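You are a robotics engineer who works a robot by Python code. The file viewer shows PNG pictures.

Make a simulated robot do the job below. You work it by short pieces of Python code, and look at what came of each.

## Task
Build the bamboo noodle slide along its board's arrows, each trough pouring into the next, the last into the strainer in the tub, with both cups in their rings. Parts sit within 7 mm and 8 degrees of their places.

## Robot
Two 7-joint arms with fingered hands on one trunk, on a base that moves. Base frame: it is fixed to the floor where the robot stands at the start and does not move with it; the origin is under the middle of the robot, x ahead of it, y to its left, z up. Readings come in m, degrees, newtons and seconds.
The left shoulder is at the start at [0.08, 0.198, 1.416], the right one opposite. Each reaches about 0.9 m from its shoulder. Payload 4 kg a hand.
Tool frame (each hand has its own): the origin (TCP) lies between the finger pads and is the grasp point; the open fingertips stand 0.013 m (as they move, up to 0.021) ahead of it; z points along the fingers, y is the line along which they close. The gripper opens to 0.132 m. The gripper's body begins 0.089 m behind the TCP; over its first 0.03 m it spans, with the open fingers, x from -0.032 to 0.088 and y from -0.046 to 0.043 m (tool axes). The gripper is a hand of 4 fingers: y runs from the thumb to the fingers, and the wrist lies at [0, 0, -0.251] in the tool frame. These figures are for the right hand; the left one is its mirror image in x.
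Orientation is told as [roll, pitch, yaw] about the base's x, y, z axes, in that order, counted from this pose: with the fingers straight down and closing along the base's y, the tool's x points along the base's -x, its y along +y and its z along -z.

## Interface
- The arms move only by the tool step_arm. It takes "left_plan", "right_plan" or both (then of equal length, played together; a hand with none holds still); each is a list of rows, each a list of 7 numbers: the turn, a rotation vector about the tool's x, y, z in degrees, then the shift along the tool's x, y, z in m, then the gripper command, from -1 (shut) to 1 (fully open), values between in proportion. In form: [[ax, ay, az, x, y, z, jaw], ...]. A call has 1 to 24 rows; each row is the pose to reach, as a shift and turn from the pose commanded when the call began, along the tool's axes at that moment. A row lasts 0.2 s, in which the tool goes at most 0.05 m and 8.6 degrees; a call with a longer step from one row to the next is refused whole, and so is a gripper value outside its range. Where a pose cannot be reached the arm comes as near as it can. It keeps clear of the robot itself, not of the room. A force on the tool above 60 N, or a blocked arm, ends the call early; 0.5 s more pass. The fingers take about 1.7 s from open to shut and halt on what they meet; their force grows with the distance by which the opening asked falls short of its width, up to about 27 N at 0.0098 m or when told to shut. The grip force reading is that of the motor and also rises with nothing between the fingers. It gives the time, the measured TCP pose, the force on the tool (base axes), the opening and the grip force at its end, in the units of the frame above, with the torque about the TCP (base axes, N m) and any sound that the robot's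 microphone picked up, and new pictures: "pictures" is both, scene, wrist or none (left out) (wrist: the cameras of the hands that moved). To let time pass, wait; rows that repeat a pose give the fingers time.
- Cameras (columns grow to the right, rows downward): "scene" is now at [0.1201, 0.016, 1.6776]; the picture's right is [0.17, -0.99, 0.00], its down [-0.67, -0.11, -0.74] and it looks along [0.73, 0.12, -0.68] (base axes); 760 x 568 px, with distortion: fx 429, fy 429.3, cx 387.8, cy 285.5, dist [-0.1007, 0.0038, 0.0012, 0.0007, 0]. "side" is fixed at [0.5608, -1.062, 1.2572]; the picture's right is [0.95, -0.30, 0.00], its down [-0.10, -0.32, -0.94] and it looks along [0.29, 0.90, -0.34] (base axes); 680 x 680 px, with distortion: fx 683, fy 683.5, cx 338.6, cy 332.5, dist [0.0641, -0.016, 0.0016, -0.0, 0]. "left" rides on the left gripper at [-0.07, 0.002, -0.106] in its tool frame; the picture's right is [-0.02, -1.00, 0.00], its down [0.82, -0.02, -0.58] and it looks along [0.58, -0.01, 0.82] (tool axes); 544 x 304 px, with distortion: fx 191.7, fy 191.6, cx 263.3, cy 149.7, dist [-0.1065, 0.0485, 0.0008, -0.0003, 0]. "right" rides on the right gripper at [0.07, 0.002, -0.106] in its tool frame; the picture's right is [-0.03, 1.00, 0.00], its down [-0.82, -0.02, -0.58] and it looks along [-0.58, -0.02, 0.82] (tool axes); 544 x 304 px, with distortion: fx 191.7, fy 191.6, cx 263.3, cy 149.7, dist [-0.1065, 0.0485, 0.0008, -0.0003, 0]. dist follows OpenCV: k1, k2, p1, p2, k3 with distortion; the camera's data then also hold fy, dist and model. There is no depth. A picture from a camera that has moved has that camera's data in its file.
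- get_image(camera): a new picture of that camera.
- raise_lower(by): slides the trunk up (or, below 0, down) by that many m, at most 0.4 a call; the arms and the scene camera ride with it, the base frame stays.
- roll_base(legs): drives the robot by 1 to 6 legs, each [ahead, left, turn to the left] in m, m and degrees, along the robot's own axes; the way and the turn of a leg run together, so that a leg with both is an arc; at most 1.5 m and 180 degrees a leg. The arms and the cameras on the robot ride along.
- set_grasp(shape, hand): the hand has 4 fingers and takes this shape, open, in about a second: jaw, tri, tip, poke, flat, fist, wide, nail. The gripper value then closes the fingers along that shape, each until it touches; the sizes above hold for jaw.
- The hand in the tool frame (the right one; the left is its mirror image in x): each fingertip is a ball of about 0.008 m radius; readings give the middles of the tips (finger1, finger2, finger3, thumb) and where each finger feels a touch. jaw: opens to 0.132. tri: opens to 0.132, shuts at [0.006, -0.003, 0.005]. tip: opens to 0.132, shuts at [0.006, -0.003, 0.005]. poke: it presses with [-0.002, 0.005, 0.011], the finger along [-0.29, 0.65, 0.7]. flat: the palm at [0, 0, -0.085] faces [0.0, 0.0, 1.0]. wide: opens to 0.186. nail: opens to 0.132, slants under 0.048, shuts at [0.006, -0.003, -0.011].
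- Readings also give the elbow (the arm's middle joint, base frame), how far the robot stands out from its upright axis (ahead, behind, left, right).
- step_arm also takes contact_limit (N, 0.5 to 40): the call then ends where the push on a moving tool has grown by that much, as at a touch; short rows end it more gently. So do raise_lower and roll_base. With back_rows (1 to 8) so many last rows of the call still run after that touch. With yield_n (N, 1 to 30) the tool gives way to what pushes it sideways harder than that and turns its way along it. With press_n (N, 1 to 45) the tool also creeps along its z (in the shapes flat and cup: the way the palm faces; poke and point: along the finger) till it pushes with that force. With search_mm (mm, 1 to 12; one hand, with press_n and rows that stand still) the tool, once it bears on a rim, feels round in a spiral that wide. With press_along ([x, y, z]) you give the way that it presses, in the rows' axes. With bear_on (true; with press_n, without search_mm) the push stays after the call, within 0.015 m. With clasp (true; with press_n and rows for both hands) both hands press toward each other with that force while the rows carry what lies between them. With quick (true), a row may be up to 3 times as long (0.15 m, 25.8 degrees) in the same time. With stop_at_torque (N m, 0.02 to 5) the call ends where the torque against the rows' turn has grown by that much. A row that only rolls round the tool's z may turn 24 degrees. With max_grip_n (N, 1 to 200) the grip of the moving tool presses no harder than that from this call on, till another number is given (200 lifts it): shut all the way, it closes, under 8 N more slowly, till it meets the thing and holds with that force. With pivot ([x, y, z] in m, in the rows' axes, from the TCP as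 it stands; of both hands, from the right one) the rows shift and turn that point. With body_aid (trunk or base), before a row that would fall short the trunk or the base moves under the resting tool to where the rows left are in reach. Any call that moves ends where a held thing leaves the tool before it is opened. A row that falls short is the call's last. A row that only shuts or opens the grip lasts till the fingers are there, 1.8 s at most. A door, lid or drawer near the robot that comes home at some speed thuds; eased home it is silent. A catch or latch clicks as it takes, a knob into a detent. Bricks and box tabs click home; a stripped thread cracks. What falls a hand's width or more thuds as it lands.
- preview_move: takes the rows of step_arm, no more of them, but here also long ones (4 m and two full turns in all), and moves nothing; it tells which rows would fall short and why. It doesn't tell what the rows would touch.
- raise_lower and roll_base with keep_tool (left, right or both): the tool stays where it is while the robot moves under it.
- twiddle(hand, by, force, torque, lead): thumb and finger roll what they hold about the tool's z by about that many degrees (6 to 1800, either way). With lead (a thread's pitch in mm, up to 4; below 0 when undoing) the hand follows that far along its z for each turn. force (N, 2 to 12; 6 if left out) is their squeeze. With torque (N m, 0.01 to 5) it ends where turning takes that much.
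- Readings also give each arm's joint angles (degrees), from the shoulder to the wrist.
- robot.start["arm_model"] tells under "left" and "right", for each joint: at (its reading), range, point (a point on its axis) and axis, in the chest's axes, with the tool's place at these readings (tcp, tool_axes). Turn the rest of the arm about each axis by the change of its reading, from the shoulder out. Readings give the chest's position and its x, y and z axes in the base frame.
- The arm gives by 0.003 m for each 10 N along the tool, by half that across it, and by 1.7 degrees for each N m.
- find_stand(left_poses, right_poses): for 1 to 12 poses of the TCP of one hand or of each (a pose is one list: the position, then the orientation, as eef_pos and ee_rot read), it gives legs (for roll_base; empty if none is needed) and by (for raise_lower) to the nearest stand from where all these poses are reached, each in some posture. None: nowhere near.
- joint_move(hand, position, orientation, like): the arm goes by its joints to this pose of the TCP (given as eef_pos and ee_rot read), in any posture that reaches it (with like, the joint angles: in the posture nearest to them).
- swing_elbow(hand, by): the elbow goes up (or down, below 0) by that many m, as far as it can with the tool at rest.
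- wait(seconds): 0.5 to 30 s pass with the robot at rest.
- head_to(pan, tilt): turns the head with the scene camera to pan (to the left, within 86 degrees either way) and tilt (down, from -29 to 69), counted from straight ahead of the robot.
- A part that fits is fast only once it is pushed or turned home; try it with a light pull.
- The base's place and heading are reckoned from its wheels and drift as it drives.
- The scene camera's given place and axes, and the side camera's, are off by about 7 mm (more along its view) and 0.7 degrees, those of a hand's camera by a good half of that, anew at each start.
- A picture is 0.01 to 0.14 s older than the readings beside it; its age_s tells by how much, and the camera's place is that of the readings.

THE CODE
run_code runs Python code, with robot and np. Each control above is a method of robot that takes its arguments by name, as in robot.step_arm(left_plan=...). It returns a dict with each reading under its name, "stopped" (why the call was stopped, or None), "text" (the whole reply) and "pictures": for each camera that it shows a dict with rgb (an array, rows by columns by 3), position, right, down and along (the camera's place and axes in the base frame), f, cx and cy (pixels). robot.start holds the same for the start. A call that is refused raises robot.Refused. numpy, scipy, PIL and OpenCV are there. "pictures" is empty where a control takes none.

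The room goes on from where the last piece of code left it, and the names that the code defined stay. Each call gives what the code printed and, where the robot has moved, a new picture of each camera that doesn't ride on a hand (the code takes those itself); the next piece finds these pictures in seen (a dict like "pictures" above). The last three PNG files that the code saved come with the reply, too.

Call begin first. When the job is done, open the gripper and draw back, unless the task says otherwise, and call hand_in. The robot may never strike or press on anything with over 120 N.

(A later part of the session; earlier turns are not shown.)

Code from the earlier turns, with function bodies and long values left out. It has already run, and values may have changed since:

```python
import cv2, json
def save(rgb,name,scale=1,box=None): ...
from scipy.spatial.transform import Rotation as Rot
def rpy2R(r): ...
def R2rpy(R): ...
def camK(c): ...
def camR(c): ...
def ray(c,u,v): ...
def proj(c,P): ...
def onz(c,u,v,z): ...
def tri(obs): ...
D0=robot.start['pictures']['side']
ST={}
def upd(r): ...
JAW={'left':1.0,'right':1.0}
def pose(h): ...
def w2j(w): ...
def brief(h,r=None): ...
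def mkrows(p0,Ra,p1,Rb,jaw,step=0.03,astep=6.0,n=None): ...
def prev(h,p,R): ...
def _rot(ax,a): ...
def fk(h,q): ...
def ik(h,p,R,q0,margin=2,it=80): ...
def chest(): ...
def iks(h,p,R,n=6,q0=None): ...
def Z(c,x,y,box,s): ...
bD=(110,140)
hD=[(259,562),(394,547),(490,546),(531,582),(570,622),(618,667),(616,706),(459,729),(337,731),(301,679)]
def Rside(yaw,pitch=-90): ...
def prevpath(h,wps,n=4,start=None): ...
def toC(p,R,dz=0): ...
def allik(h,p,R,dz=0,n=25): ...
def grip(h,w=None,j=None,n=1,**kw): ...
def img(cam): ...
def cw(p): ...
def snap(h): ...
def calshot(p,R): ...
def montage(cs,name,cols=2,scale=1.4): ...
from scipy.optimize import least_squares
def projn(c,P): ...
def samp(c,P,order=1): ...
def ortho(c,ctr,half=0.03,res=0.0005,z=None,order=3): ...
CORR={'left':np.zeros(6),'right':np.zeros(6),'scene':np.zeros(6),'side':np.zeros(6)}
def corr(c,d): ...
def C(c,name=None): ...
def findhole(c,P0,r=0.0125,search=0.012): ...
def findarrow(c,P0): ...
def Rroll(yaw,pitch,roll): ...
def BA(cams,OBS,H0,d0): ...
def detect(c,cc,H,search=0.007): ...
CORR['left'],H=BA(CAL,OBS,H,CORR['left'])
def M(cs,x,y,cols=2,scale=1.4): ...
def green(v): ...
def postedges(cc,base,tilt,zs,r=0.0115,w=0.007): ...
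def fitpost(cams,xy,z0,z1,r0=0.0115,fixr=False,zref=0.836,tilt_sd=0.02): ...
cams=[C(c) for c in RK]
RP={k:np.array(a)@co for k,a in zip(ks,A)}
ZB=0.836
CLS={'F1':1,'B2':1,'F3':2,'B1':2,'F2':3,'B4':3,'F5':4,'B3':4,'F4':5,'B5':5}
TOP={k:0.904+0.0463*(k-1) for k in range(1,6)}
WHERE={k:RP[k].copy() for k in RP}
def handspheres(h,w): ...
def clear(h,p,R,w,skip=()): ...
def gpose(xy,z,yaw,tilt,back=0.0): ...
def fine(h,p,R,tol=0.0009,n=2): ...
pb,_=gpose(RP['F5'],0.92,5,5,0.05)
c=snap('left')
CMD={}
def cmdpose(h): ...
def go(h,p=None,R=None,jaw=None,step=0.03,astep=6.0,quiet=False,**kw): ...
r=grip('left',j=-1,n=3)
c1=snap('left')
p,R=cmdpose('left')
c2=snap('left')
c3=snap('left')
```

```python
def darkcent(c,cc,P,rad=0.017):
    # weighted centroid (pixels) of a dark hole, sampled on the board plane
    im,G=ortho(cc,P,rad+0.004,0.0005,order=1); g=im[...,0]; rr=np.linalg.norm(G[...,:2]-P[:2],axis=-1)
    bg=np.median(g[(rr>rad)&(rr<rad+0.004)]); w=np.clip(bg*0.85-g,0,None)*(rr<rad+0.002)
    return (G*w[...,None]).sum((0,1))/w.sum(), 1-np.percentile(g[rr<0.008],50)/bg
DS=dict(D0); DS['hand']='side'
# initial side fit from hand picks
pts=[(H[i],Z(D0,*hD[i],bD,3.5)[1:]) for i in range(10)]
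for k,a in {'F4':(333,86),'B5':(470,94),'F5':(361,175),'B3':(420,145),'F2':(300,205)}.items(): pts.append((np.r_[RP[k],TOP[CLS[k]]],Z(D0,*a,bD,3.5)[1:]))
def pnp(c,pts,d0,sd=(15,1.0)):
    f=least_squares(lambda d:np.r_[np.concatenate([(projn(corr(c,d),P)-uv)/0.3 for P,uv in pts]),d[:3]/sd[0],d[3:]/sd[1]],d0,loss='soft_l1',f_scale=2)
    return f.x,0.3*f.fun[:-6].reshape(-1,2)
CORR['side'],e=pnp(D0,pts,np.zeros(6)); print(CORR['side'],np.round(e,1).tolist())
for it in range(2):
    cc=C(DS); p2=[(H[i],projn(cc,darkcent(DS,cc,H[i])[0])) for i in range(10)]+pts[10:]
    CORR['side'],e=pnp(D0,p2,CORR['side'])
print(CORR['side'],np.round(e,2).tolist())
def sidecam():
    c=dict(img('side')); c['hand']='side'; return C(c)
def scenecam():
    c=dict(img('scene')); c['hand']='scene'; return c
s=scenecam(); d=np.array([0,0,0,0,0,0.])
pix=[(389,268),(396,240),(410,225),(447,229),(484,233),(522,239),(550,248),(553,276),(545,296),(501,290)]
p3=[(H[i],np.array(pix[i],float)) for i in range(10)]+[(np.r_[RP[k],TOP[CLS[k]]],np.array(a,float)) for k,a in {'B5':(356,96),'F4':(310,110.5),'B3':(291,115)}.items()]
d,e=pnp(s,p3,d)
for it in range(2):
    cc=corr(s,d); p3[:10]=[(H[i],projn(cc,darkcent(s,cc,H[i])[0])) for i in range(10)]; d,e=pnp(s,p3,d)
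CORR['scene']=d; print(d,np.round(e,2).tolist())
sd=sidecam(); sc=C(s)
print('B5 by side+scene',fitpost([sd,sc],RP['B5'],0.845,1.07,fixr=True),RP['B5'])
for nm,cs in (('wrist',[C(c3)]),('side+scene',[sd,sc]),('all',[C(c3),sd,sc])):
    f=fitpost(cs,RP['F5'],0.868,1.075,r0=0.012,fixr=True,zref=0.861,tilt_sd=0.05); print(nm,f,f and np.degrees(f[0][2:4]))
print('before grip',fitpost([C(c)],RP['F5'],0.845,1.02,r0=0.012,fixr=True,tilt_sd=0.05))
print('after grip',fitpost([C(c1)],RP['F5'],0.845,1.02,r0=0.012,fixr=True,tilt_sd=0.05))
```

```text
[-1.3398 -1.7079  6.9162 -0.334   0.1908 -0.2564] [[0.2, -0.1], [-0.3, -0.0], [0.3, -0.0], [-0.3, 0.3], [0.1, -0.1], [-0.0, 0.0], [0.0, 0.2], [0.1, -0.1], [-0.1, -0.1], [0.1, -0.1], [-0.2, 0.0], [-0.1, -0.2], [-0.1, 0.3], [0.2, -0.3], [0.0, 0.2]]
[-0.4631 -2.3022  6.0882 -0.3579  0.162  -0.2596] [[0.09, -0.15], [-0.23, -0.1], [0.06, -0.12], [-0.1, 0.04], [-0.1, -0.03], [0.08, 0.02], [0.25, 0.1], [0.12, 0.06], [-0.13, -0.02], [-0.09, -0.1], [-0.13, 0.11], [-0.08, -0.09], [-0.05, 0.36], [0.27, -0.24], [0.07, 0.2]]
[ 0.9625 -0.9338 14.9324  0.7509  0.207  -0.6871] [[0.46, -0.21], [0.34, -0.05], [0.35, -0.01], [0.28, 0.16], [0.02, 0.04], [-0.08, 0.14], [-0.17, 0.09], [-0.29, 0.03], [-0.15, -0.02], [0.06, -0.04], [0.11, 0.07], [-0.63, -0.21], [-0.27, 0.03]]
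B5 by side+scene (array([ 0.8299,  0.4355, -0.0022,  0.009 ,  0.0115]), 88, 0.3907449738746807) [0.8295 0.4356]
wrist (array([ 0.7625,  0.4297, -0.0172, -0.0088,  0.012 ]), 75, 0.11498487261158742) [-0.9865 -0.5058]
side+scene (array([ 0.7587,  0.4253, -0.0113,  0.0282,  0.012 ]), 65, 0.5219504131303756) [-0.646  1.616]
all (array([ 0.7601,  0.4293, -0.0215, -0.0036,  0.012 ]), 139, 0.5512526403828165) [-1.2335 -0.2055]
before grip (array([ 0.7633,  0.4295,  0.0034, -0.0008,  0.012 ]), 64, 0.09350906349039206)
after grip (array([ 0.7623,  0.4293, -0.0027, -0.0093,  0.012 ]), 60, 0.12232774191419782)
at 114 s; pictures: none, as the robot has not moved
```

```python
HELD={}
def setheld(h,foot,tilt):
    p,R=pose(h); a=np.array([tilt[0],tilt[1],1.]); a/=np.linalg.norm(a)
    HELD['foot']=R.T@(np.array(foot)-p); HELD['axis']=R.T@a
def heldpose(foot,yaw,tilt):
    R=Rside(yaw,-90+tilt); a=R@HELD['axis']; v=np.cross(a,[0,0,1.]); R=Rot.from_rotvec(v).as_matrix()@R
    return np.array(foot)-R@HELD['foot'],R
def heldnow(h='left'):
    p,R=pose(h); a=R@HELD['axis']; return p+R@HELD['foot'],a[:2]/a[2]
def measheld(length,h='left',show=True):
    foot,tl=heldnow(h); c=snap(h); sd=sidecam(); out={}
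    for nm,cs,r0 in (('wrist',[C(c)],0.0117),('side',[sd],0.0117),('all',[C(c),sd],0.0117)):
        f=fitpost(cs,foot[:2],foot[2]+0.004,foot[2]+length-0.02,r0=r0,fixr=True,zref=foot[2],tilt_sd=0.05); out[nm]=f
        if f: print('  ',nm,'foot d mm',np.round((f[0][:2]-foot[:2])*1000,1),'tilt deg',np.round(np.degrees(f[0][2:4]),2),'n',f[1],'res',round(f[2],2))
    return c,sd,out
def circ(P,r,n=40):
    t=np.linspace(0,2*np.pi,n); return np.array(P)+np.c_[r*np.cos(t),r*np.sin(t),0*t]
def view(cc,P,half,scale,curves=(),gain=1.3):
    u,v=np.round(projn(cc,np.array(P))).astype(int); hx,hy=(half,half) if np.isscalar(half) else half
    pad=cv2.copyMakeBorder(cc['rgb'],400,400,400,400,cv2.BORDER_CONSTANT); u=int(np.clip(u,-100,900)); v=int(np.clip(v,-100,800))
    im=pad[v+400-hy:v+400+hy,u+400-hx:u+400+hx]; im=cv2.resize(im,None,fx=scale,fy=scale,interpolation=cv2.INTER_CUBIC); im=np.clip(im*gain,0,255).astype(np.uint8)
    for cv,col in curves:
        for q in (projn(cc,np.atleast_2d(cv))-[u-hx,v-hy]+.5)*scale-.5: cv2.circle(im,tuple(np.round(q).astype(int)),1,col,-1)
    return im
setheld('left',[0.7601,0.4293,0.862],[-0.0215,-0.004]); print(HELD)
p1,R1=heldpose([0.755,0.335,0.872],-5,5); p2,R2=heldpose(np.r_[H[2][:2],0.872],-15,5); p3,R3=heldpose(np.r_[H[2][:2],ZB+0.007],-15,5)
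print(clear('left',p2,R2,0.04,['F5']),clear('left',p3-[0,0,0.033],R3,0.04,['F5']))
t=prevpath('left',[(p1,R1),(p2,R2),(p3-[0,0,.035],R3)]); print(t)
if 'every row' in t:
    go('left',p1,R1,step=0.015,astep=3,quiet=True); go('left',p2,R2,step=0.015,astep=3,quiet=True); go('left',p3,R3,step=0.008,contact_limit=4)
    print(ST['left_joint angles'],ST['left_touch'])
    c,sd,o=measheld(0.23); foot,tl=heldnow(); print(foot,H[2])
    cv=[(circ(H[2],0.0126),(0,255,255)),(circ(foot,0.0117),(255,0,0))]
    save(np.hstack([view(C(c),H[2],40,8,cv),view(sd,H[2],20,16,cv)]),'a.png')
```

```text
{'foot': array([ 0.1081, -0.0009,  0.0131]), 'axis': array([-0.9943,  0.0005, -0.107 ])}
[('B5', 50), ('F4', 90), ('B4', 104)] [('board', 43), ('B5', 50), ('F4', 90)]
every row is in reach
left pos [0.8103 0.3224 0.9502] rot [1.2, -83.7, -16.1] F [0.2, -0.4, -2.1] T [0.02, -0.01, 0.03] w 0.0201 g 14.7 stop: None
   err mm [ 1.5  0.3 -1.7] deg 0.21
[-2.3, 19.4, 31.4, 55.2, 47.4, -32.6, 60.6] [[-0.0182, 0.0115, 0.0041], [0.0183, 0.0119, 0.0051], [0.0179, -0.0119, 0.0054], [-0.0178, -0.0108, 0.0042]]
   wrist foot d mm [ 3.5 -0.1] tilt deg [-1.8  -0.07] n 77 res 0.19
   side foot d mm [ -5.7 -31.2] tilt deg [-0.31 -0.15] n 57 res 0.34
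   all foot d mm [0.3 0.9] tilt deg [-0.42 -0.5 ] n 137 res 0.24
[0.8113 0.3215 0.8413] [0.81   0.3209 0.8359]
at 119 s; pictures: scene, side, a.png
```

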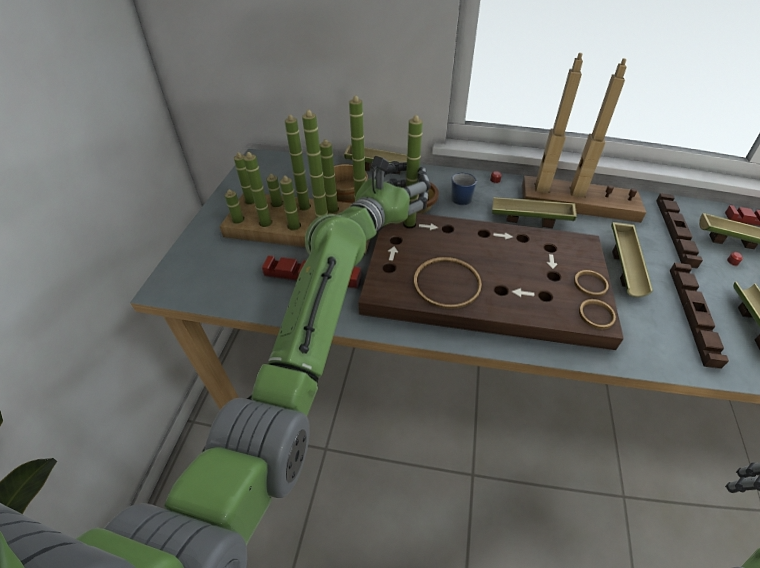

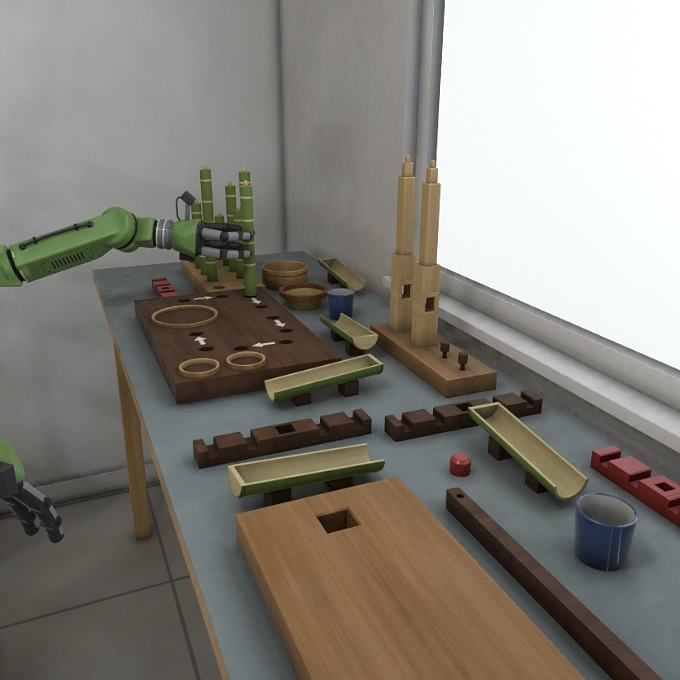

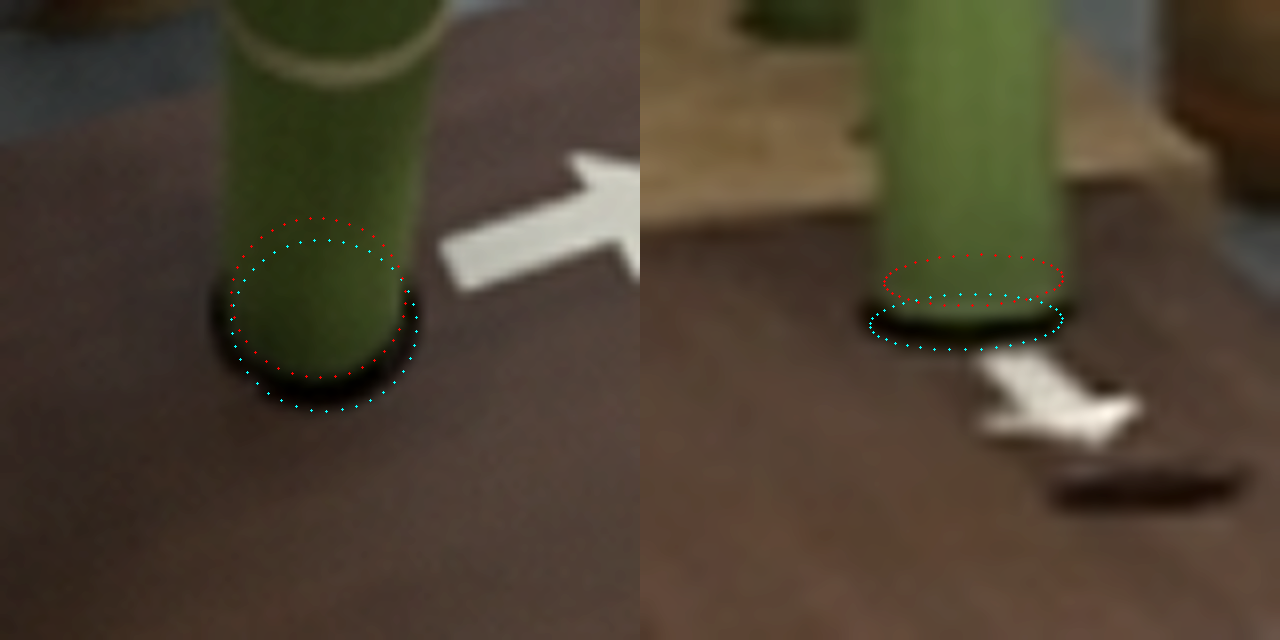

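```python
p,R=cmdpose('left')
r=go('left',p-[0,0,0.040],R,step=0.003,contact_limit=5)
print(heldnow(),ST['left_touch']); print(r['text'][-400:])
c=snap('left'); save(c['rgb'],'a.png',2)
```

```text
left pos [0.8094 0.3221 0.9213] rot [0.4, -83.6, -15.3] F [-1.2, -1.0, 2.5] T [-0.03, 0.04, 0.01] w 0.0202 g 14.9 stop: stopped in row 13 (left hand): the force on the tool changed by as much as was asked; the commanded pose now lies on the row's line, as far along as the tool got
   err mm [ 0.1 -0.1 10. ] deg 0.21
(array([0.8102, 0.321 , 0.8124]), array([ 0.0042, -0.0015])) [[-0.018, 0.0113, 0.0041], [0.0177, 0.0114, 0.005], [0.0176, -0.012, 0.0048], [-0.0176, -0.0106, 0.0037]]
-0.01, 0.1622, 4.8]
stands out: [0.852, 0.275, 0.275, 0.627]
chest position: [-0.0046, 0.1611, 1.1666]
chest axes: [[0.9964, 0.0846, -0.0022], [-0.0846, 0.9964, 0.0011], [0.0023, -0.0009, 1.0]]
head pan, tilt: [10.0, 47.9]
stops so far: 1
stopped in row 13 (left hand): the force on the tool changed by as much as was asked; the commanded pose now lies on the row's line, as far along as the tool got
at 122 s; pictures: scene, side, a.png
```

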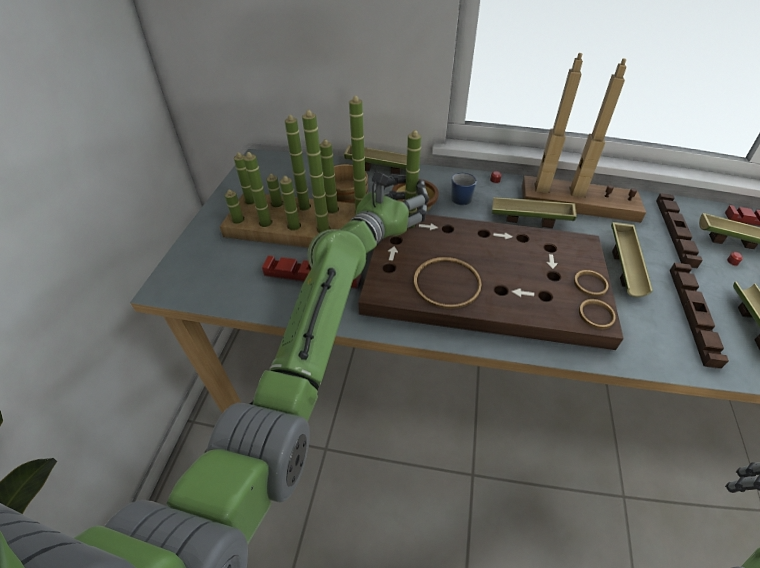

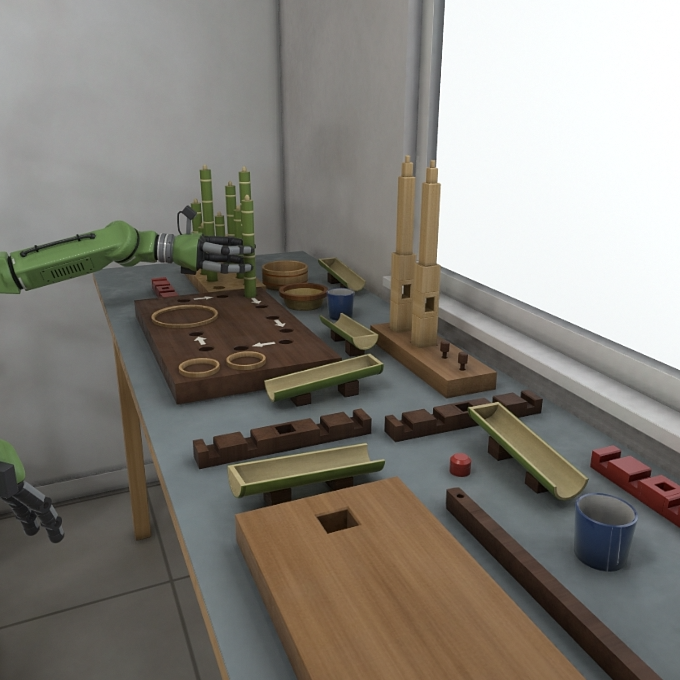

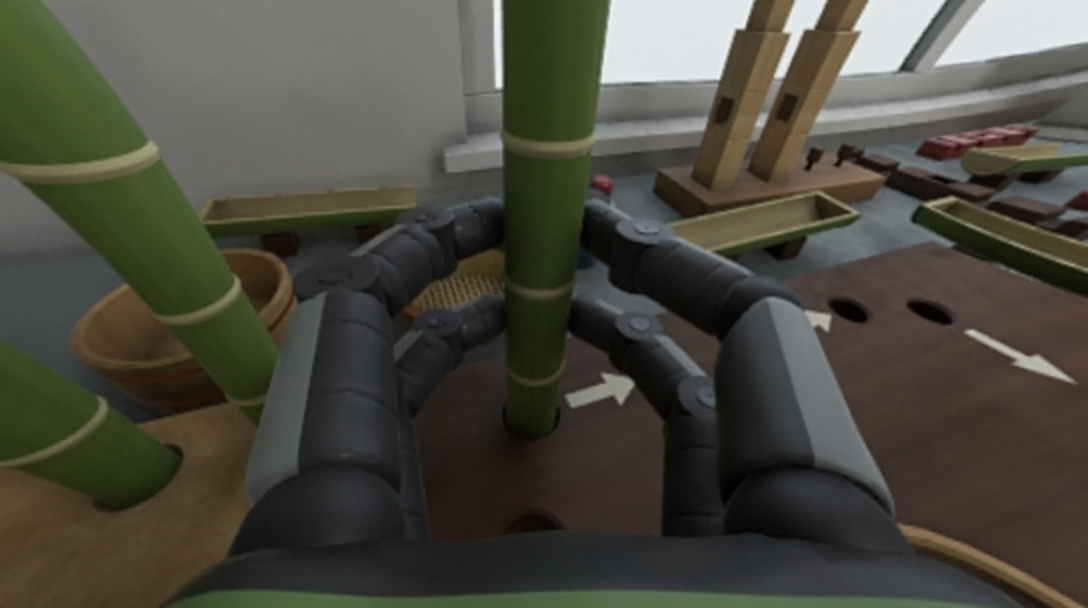

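```python
def release_back(key,hole,back=0.07,w=0.040,h='left'):
    grip(h,w); grip(h,w,n=2); WHERE[key]=H[hole][:2].copy()
    p,R=cmdpose(h); d=R[:,2].copy(); d[2]=0; d/=np.linalg.norm(d)
    return go(h,p-d*back+[0,0,0.004],R,step=0.01,contact_limit=5,quiet=True)
def pathok(h,wps,w,skip=(),minc=4,n=4):
    pc,Rc=cmdpose(h); worst=('',999)
    for p,R in wps:
        rv=Rot.from_matrix(Rc.T@R).as_rotvec(); m=int(max(3,np.linalg.norm(p-pc)/0.008))
        for t in np.linspace(0,1,m):
            cl=clear(h,pc+(p-pc)*t,Rc@Rot.from_rotvec(rv*t).as_matrix(),w,skip)[0]
            if cl[1]<worst[1]: worst=cl
        pc,Rc=p,R
    t=prevpath(h,wps,n=min(n,24//len(wps))); print('  path: min clearance',worst,'|',t)
    return worst[1]>=minc and 'every row' in t
def pick(key,z,yaw,tilt,via=(),back=0.05,h='left'):
    p,R=gpose(RP[key],z,yaw,tilt); pb,_=gpose(RP[key],z,yaw,tilt,back)
    assert pathok(h,list(via)+[(pb,R),(p,R)],0.040), 'path'
    for a,b in via: go(h,a,b,quiet=True)
    go(h,pb,R,quiet=True); c=snap(h)
    f=fitpost([C(c)],RP[key],0.845,TOP[CLS[key]]-0.018,r0=0.0117,fixr=True,tilt_sd=0.003)
    d=np.array([np.cos(np.radians(yaw)),np.sin(np.radians(yaw))]); n=np.array([-d[1],d[0]])
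    e=f[0][:2]+f[0][2:4]*(z-ZB)-RP[key]; print('  seen offset along/lateral mm',round(e@d*1000,1),round(e@n*1000,1))
    assert abs(e@n)<0.003
    p[:2]+=0.5*(e@n)*n
    r=go(h,p,R,step=0.01,contact_limit=4,quiet=True); assert not r['stopped']
    grip(h,j=-1,max_grip_n=15); grip(h,j=-1,n=2); brief(h); print('  touch',ST.get(h+'_touch'))
    assert 0.017<ST[h+'_width']<0.025
    pg,Rg=pose(h); setheld(h,np.r_[RP[key],0.809],[0,0]); HELD['zg']=pg[2]; HELD['key']=key
    p,R=cmdpose(h); r=go(h,p+[0,0,0.052],R,step=0.005,contact_limit=6,quiet=True); assert not r['stopped']
def hover(hole,yaw,tilt,via=(),h='left'):
    key=HELD['key']; wps=[heldpose(np.r_[v[:2],0.872 if len(v)<4 else v[3]],v[2],tilt) for v in via]+[heldpose(np.r_[H[hole][:2],0.862],yaw,tilt)]
    p3,R3=heldpose(np.r_[H[hole][:2],ZB+0.006],yaw,tilt)
    assert pathok(h,wps+[(p3-[0,0,0.034],R3)],0.024,[key]), 'path'
    print('  clearance when opened',clear(h,p3-[0,0,0.033],R3,0.040,[key]))
    for a,b in wps: go(h,a,b,step=0.02,astep=4,quiet=True)
    go(h,p3,R3,step=0.008,contact_limit=4,quiet=True); print('  q',ST[h+'_joint angles'])
    return look(hole)
def look(hole,h='left'):
    c,sd,o=measheld(TOP[CLS[HELD['key']]]-0.809); foot,tl=heldnow(); print('  foot-hole mm',np.round((foot-H[hole])*1000,1))
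    cv=[(circ(H[hole],0.0126),(0,255,255)),(circ(foot,0.0117),(255,0,0))]
    save(np.hstack([view(C(c),H[hole],40,7,cv),view(sd,H[hole],20,14,cv)]),'a.png'); return o
def insert(h='left'):
    p,R=cmdpose(h); dz=heldnow()[0][2]-0.802
    r=go(h,p-[0,0,dz],R,step=0.003,contact_limit=5,quiet=True); d=pose(h)[0][2]-HELD['zg']; print('  seated at rack height +',round(d*1000,1),'mm'); return d<0.0045
release_back('F5',2,back=0.10)
pick('F4',0.92,5,4,via=[(np.array([0.69,0.40,0.93]),Rside(-5,-85))])
o=hover(1,-10,4,via=[(0.73,0.42,0)])
```

```text
path: min clearance ('F4', 8) | every row is in reach
  seen offset along/lateral mm 0.2 -0.0
left pos [0.7515 0.4941 0.9199] rot [1.1, -86.0, 3.8] F [-0.4, -0.5, -0.3] T [0.0, -0.02, -0.01] w 0.0201 g 15.4 stop: None
  touch [[-0.0181, 0.0111, 0.0047], [0.0185, 0.0116, 0.004], [0.0179, -0.0122, 0.0041], [-0.0172, -0.0116, 0.0034]]
  path: min clearance ('F3', 24) | every row is in reach
  clearance when opened [('board', 36), ('F5', 39), ('B5', 79)]
  q [-2.7, 1.8, 42.2, 65.5, 36.7, -30.1, 70.3]
   wrist foot d mm [ 2.8 -0.4] tilt deg [-1.87  0.22] n 80 res 0.26
   side foot d mm [ -3.6 -32.1] tilt deg [-1.15 -0.2 ] n 87 res 0.25
   all foot d mm [0.6 0. ] tilt deg [-1.14  0.08] n 164 res 0.3
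  foot-hole mm [-0.7 -0.3  6.7]
at 141 s; pictures: scene, side, a.png
```

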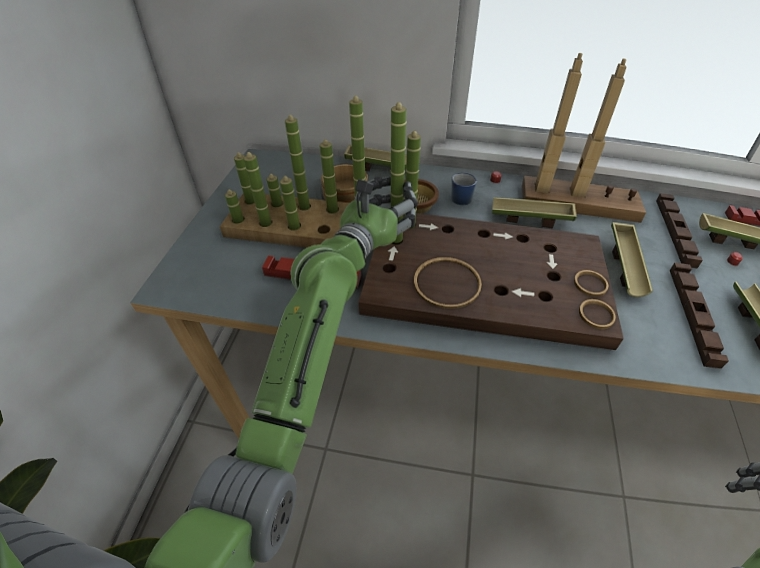

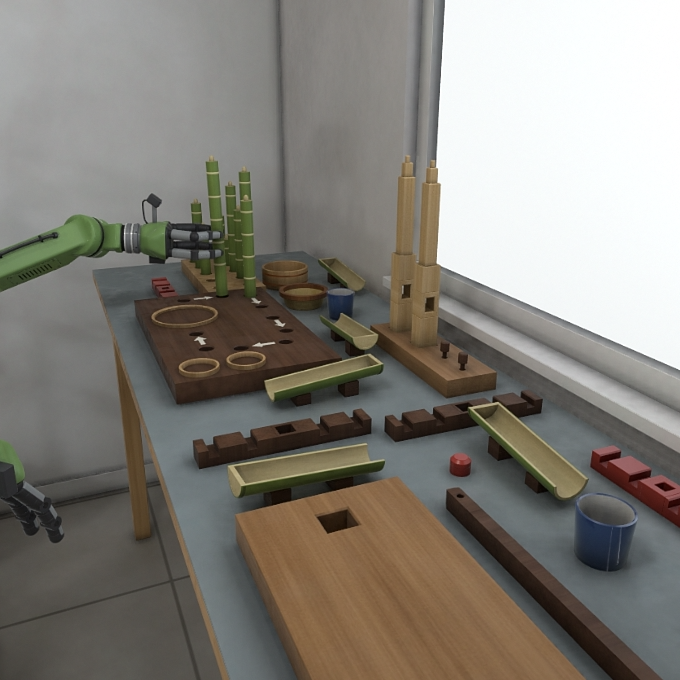

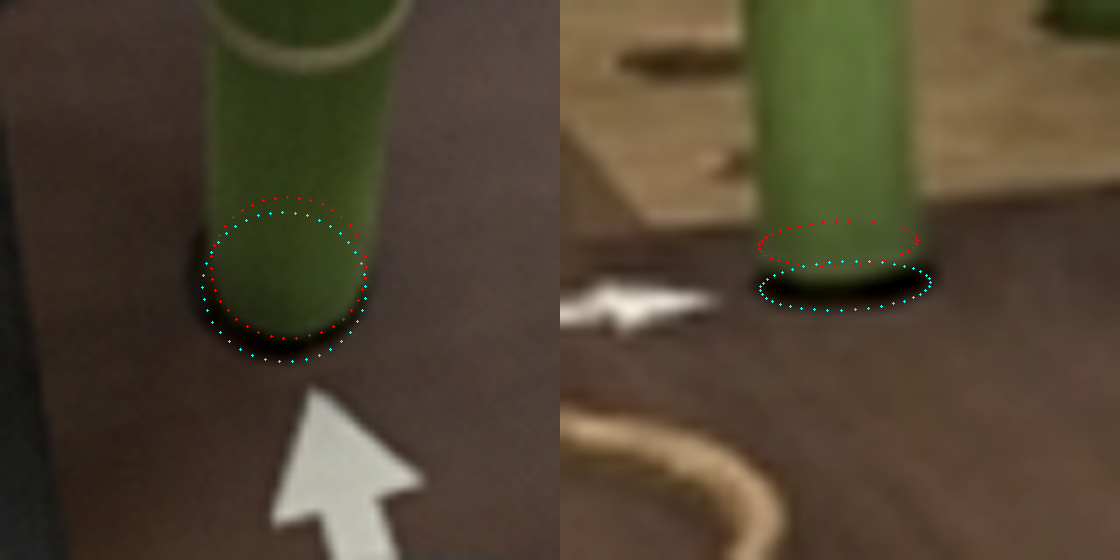

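```python
def align(hole,o,yaw,tilt,h='left'):
    foot,_=heldnow(); f=o['all'][0]; setheld(h,np.r_[f[:2],foot[2]],f[2:4])
    p3,R3=heldpose(np.r_[H[hole][:2],ZB+0.006],yaw,tilt); go(h,p3,R3,step=0.004,astep=1,quiet=True)
align(1,o,-10,4)
if insert(): release_back('F4',1,back=0.09)
brief('left')
for k in ('F5','F4'): print(k,fitpost([C(snap('left')),sidecam()],WHERE[k],0.845,TOP[CLS[k]]-0.018,r0=0.0117,fixr=True),WHERE[k])
```

```text
left pos [0.7524 0.3375 0.9463] rot [-0.7, -85.5, -9.3] F [0.5, 0.7, -0.5] T [0.03, -0.02, 0.02] w 0.02 g 14.6 stop: stopped in row 5 (left hand): the force on the tool changed by as much as was asked; the commanded pose now lies on the row's line, as far along as the tool got
   err mm [ 0.4  1.1 33.1] deg 0.26
  seated at rack height + 26.4 mm
left pos [0.7524 0.3375 0.9463] rot [-0.7, -85.5, -9.3] F [0.5, 0.7, -0.5] T [0.03, -0.02, 0.02] w 0.02 g 14.6 stop: stopped in row 5 (left hand): the force on the tool changed by as much as was asked; the commanded pose now lies on the row's line, as far along as the tool got
F5 (array([ 0.8092,  0.3158, -0.0029, -0.0056,  0.0117]), 82, 0.25976671120645034) [0.81   0.3209]
F4 (array([ 0.753 ,  0.4912, -0.0014,  0.001 ,  0.0117]), 14, 0.05318555395247577) [0.7542 0.4936]
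at 143 s; pictures: scene, side
```

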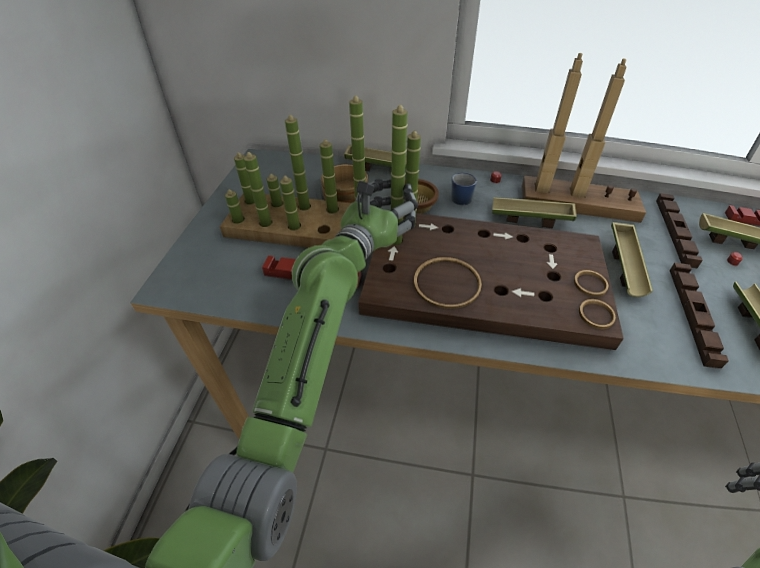

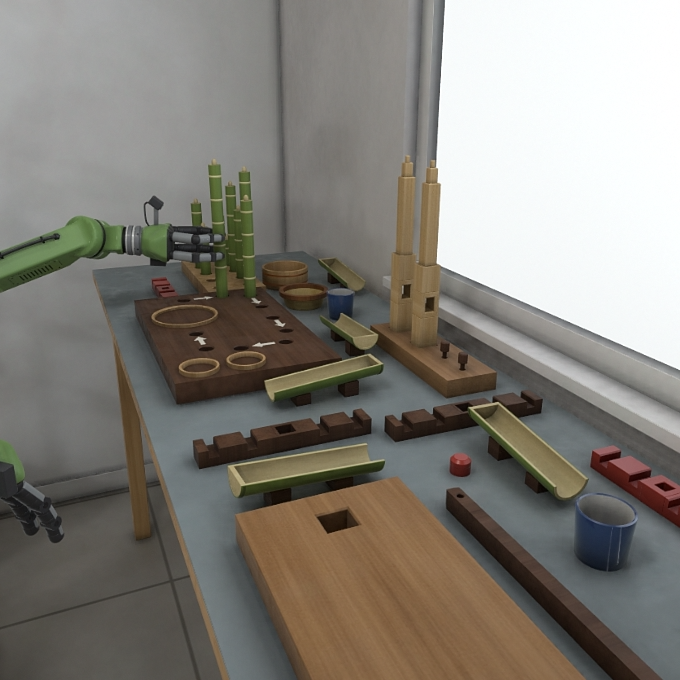

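```python
r=upd(robot.wait(seconds=1.0)); print(r['left_mean force'],r['left_ft_torque'],r['left_touch'])
o=look(1)
c=snap('left'); cc=C(c)
for i in (0,3,4,5):
    try: print(i+1,[np.round(x,4) for x in findhole(cc,H[i],search=0.004)],H[i])
    except Exception as e: print(e)
```

```text
[0.13, 0.81, -0.59] [0.06, 0.01, 0.0] [[-0.0179, 0.012, 0.004], [0.0192, 0.0121, 0.0043], [0.0182, -0.0121, 0.0041], [-0.0184, -0.0109, 0.0039]]
   wrist foot d mm [-1.3  1.1] tilt deg [-0.3  -0.52] n 80 res 0.29
   side foot d mm [ -4.5 -24.2] tilt deg [-0.29 -0.26] n 86 res 0.35
   all foot d mm [-1.1  1. ] tilt deg [-0.31 -0.51] n 169 res 0.34
  foot-hole mm [ 1.4  0.6 -0.5]
1 [array([0.6807, 0.3293, 0.8359]), np.float64(0.0043), np.float32(0.233), np.float64(2.8775)] [0.6741 0.3285 0.8359]
4 [array([0.8086, 0.2476, 0.8359]), np.float64(0.0129), np.float32(0.1605), np.float64(3.3889)] [0.8173 0.2415 0.8359]
5 [array([0.8288, 0.1722, 0.8359]), np.float64(0.0108), np.float32(0.2672), np.float64(2.4131)] [0.8244 0.1673 0.8359]
6 [array([0.8326, 0.0855, 0.8359]), np.float64(0.012), np.float32(0.6312), np.float64(1.3039)] [0.8317 0.0878 0.8359]
at 144 s; pictures: scene, side, a.png
```

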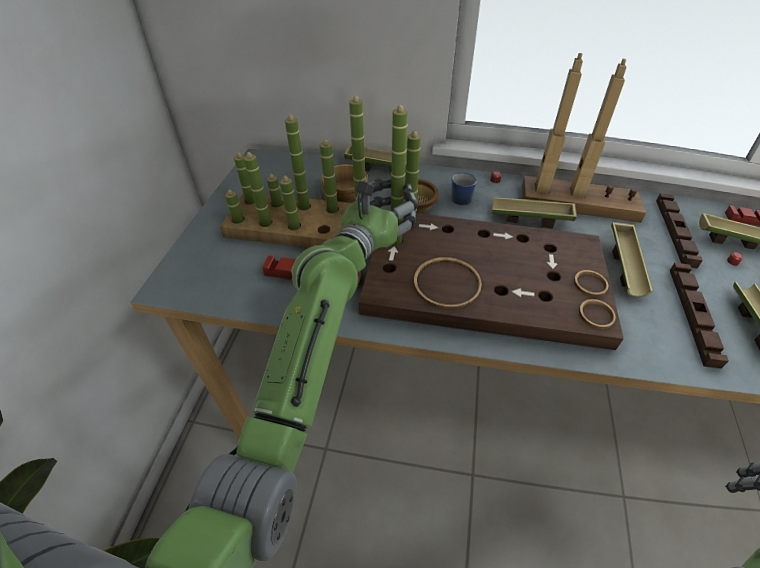

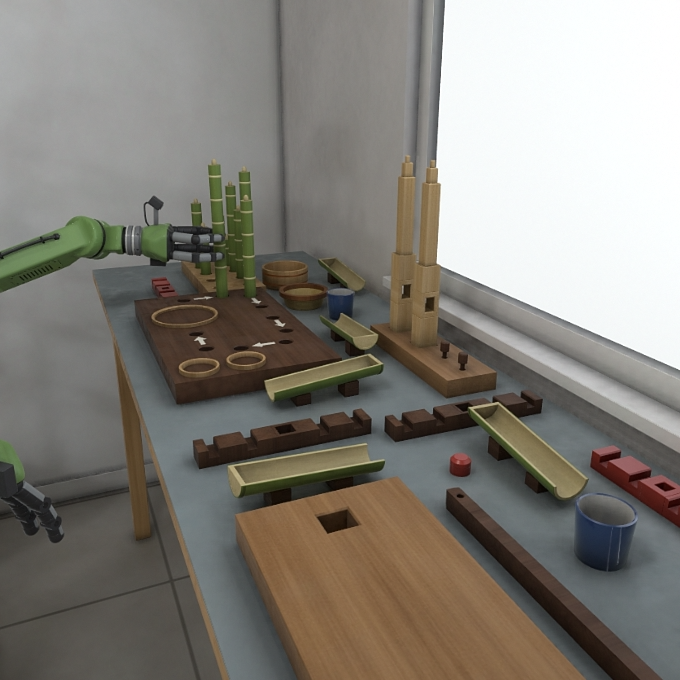

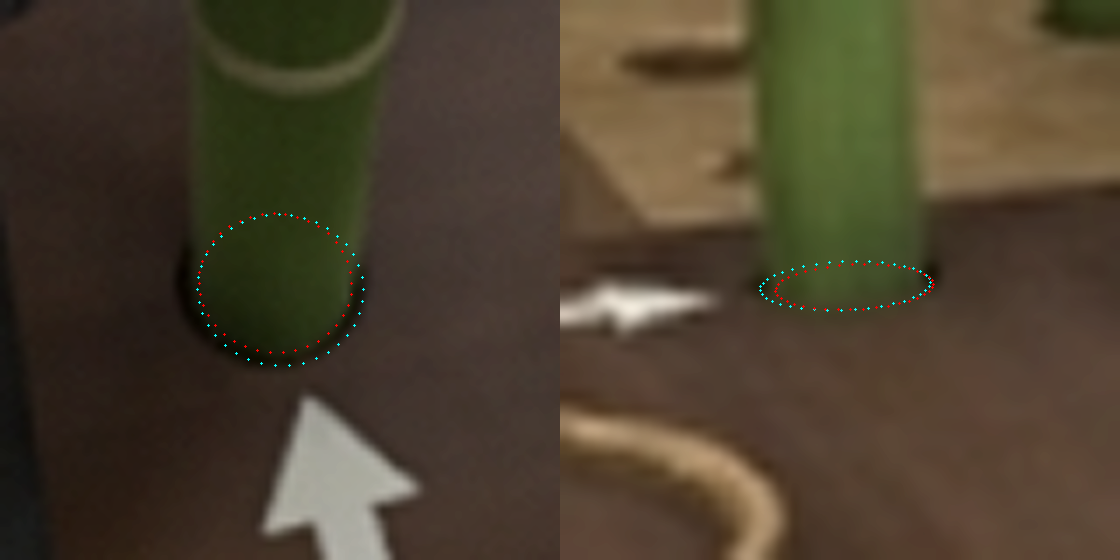

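```python
def press(h,n=8,search=None,rows=10,**kw):
    p,R=pose(h); a=list(map(float,R.T@[0,0,-1.]))
    k=dict(press_n=n,press_along=a); 
    if search: k['search_mm']=search
    r=upd(robot.step_arm(**{h+'_plan':[[0,0,0,0,0,0,JAW[h]]]*rows},**k,**kw)); CMD.pop(h,None)
    brief(h); print('  moved mm',np.round((pose(h)[0]-p)*1000,1)); print('  ',[l for l in r['text'].split('\n') if ':' not in l[:32] or 'stopped' in l or 'sound' in l or 'search' in l]); return r
r=press('left',8,2); print(pose('left')[0][2]-HELD['zg'])
```

```text
left pos [0.7535 0.3374 0.9228] rot [-4.5, -85.4, -5.5] F [0.4, -0.3, 5.8] T [-0.05, -0.05, 0.01] w 0.0209 g 15.3 stop: None
  moved mm [  0.9  -0.1 -23.5]
   ["left joints allow a turn about the tool's z of: [240.0, -180.0]", 'the left tool went since the first touch: [0.0007, 0.0009, -0.0001]']
0.0028999999999999027
at 163 s; pictures: scene, side
```

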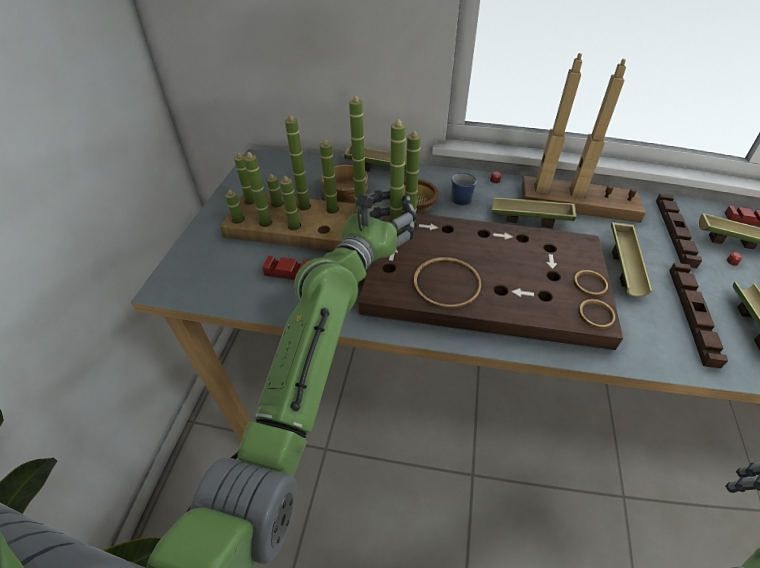

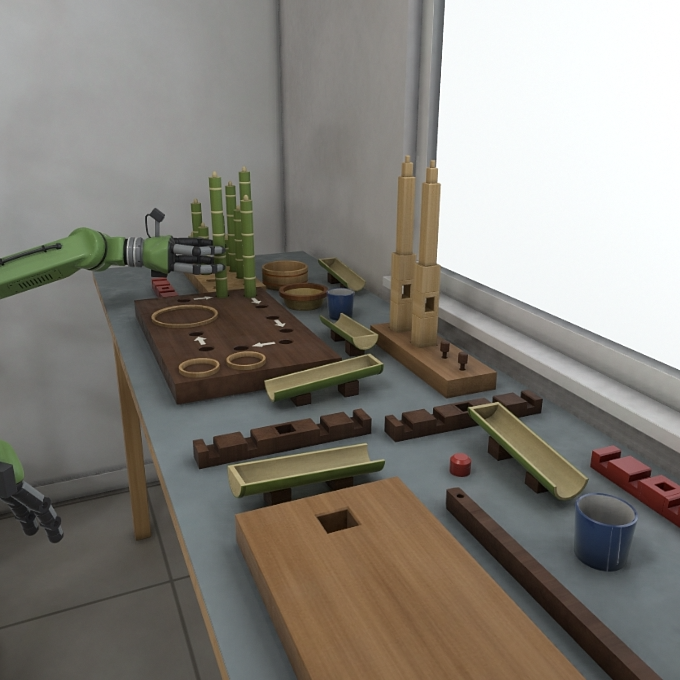

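```python
release_back('F4',1,back=0.08)
go('left',[0.67,0.37,1.02],Rside(-5,-80),quiet=True)
r=upd(robot.raise_lower(by=-0.08)); CMD.clear(); brief('left'); print(ST['chest position'],ST['left_joint angles'],ST['left_elbow'])
def insert(h='left'):
    p,R=cmdpose(h); dz=heldnow()[0][2]-0.802
    r=go(h,p-[0,0,dz],R,step=0.003,contact_limit=5,quiet=True); d=pose(h)[0][2]-HELD['zg']; print('  seated at rack height +',round(d*1000,1),'mm')
    if 0.0045<d<0.0275:
        press(h,7,None,rows=20); d=pose(h)[0][2]-HELD['zg']; print('  after press +',round(d*1000,1),'mm')
    return d<0.0045
pick('F2',0.92,5,4,via=[(np.array([0.67,0.55,0.93]),Rside(5,-85))])
o=hover(5,-15,4,via=[(0.68,0.615,5),(0.68,0.36,0),(0.68,0.15,-15)])
```

```text
left pos [0.6718 0.3694 0.9377] rot [0.6, -79.9, -5.6] F [-0.2, 0.1, 0.2] T [-0.02, 0.0, -0.02] w 0.0394 g 0.1 stop: None
[-0.0056, 0.1606, 1.0872] [-0.6, -15.4, 61.2, 79.8, 26.9, -54.1, 93.8] [0.154, 0.3727, 0.8374]
  path: min clearance ('F2', 8) | every row is in reach
  seen offset along/lateral mm 1.5 -0.4
left pos [0.7386 0.6222 0.9189] rot [3.9, -85.7, 1.1] F [-0.7, 0.1, 0.3] T [0.04, 0.01, 0.0] w 0.0168 g 14.8 stop: None
  touch [[-0.0183, 0.0127, 0.0036], [0.0183, 0.0128, 0.0061], [0.0174, -0.0113, 0.0051], [-0.0177, -0.0101, 0.0043]]
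Traceback (most recent call last):
  File "code32", line 11, in <module>
    pick('F2',0.92,5,4,via=[(np.array([0.67,0.55,0.93]),Rside(5,-85))])
    ~~~~^^^^^^^^^^^^^^^^^^^^^^^^^^^^^^^^^^^^^^^^^^^^^^^^^^^^^^^^^^^^^^^
  File "code28", line 28, in pick
    assert 0.017<ST[h+'_width']<0.025
           ^^^^^^^^^^^^^^^^^^^^^^^^^^
AssertionError
at 180 s; pictures: scene, side
```

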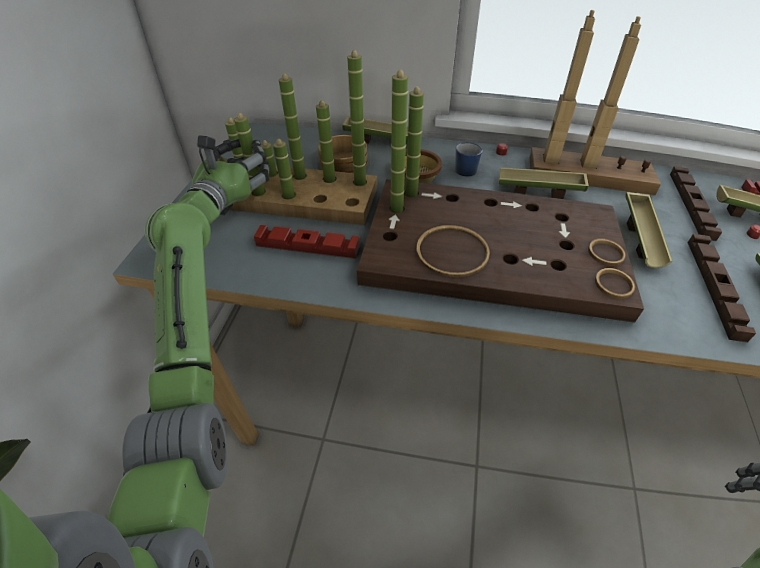

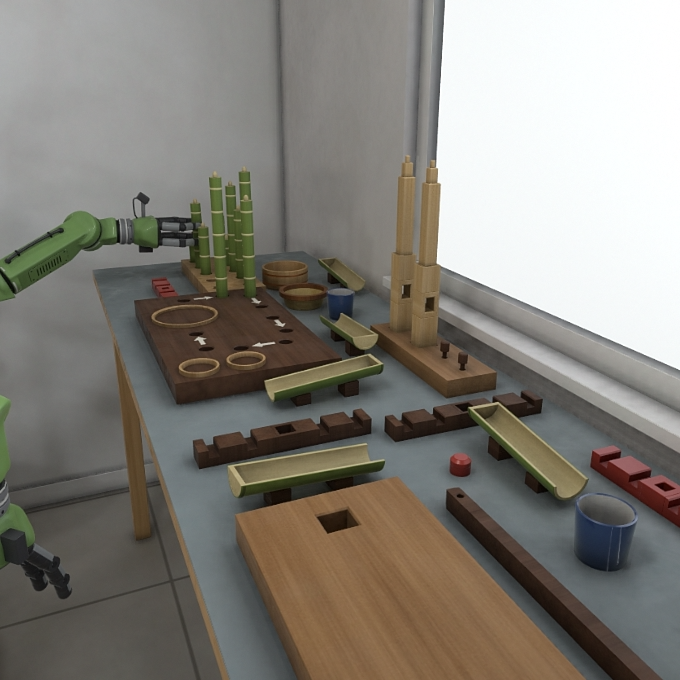

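```python
r=upd(robot.wait(seconds=1.0)); brief('left'); print(ST['left_fingertips'],ST['left_touch'],r['left_mean force'])
c=snap('left'); save(c['rgb'],'a.png',2.5)
print(fitpost([C(c)],RP['F2'],0.845,0.98,r0=0.0117,fixr=True,tilt_sd=0.05),RP['F2'])
```

```text
left pos [0.7386 0.6222 0.9189] rot [4.1, -85.7, 1.0] F [0.4, 0.0, -0.4] T [0.06, 0.01, -0.04] w 0.0168 g 15.1 stop: None
[[-0.0184, 0.0179, 0.0052], [0.0183, 0.0184, 0.0047], [0.0172, -0.016, 0.0039], [-0.0175, -0.0151, 0.0053]] [[-0.0182, 0.0128, 0.0038], [0.0172, 0.0126, 0.0057], [0.0179, -0.0109, 0.0054], [-0.018, -0.0104, 0.0042]] [-0.21, 0.49, 0.06]
(array([ 0.7469,  0.6215, -0.0453,  0.0019,  0.0117]), 58, 0.17887988065767077) [0.7432 0.6226]
at 181 s; pictures: scene, side, a.png
```

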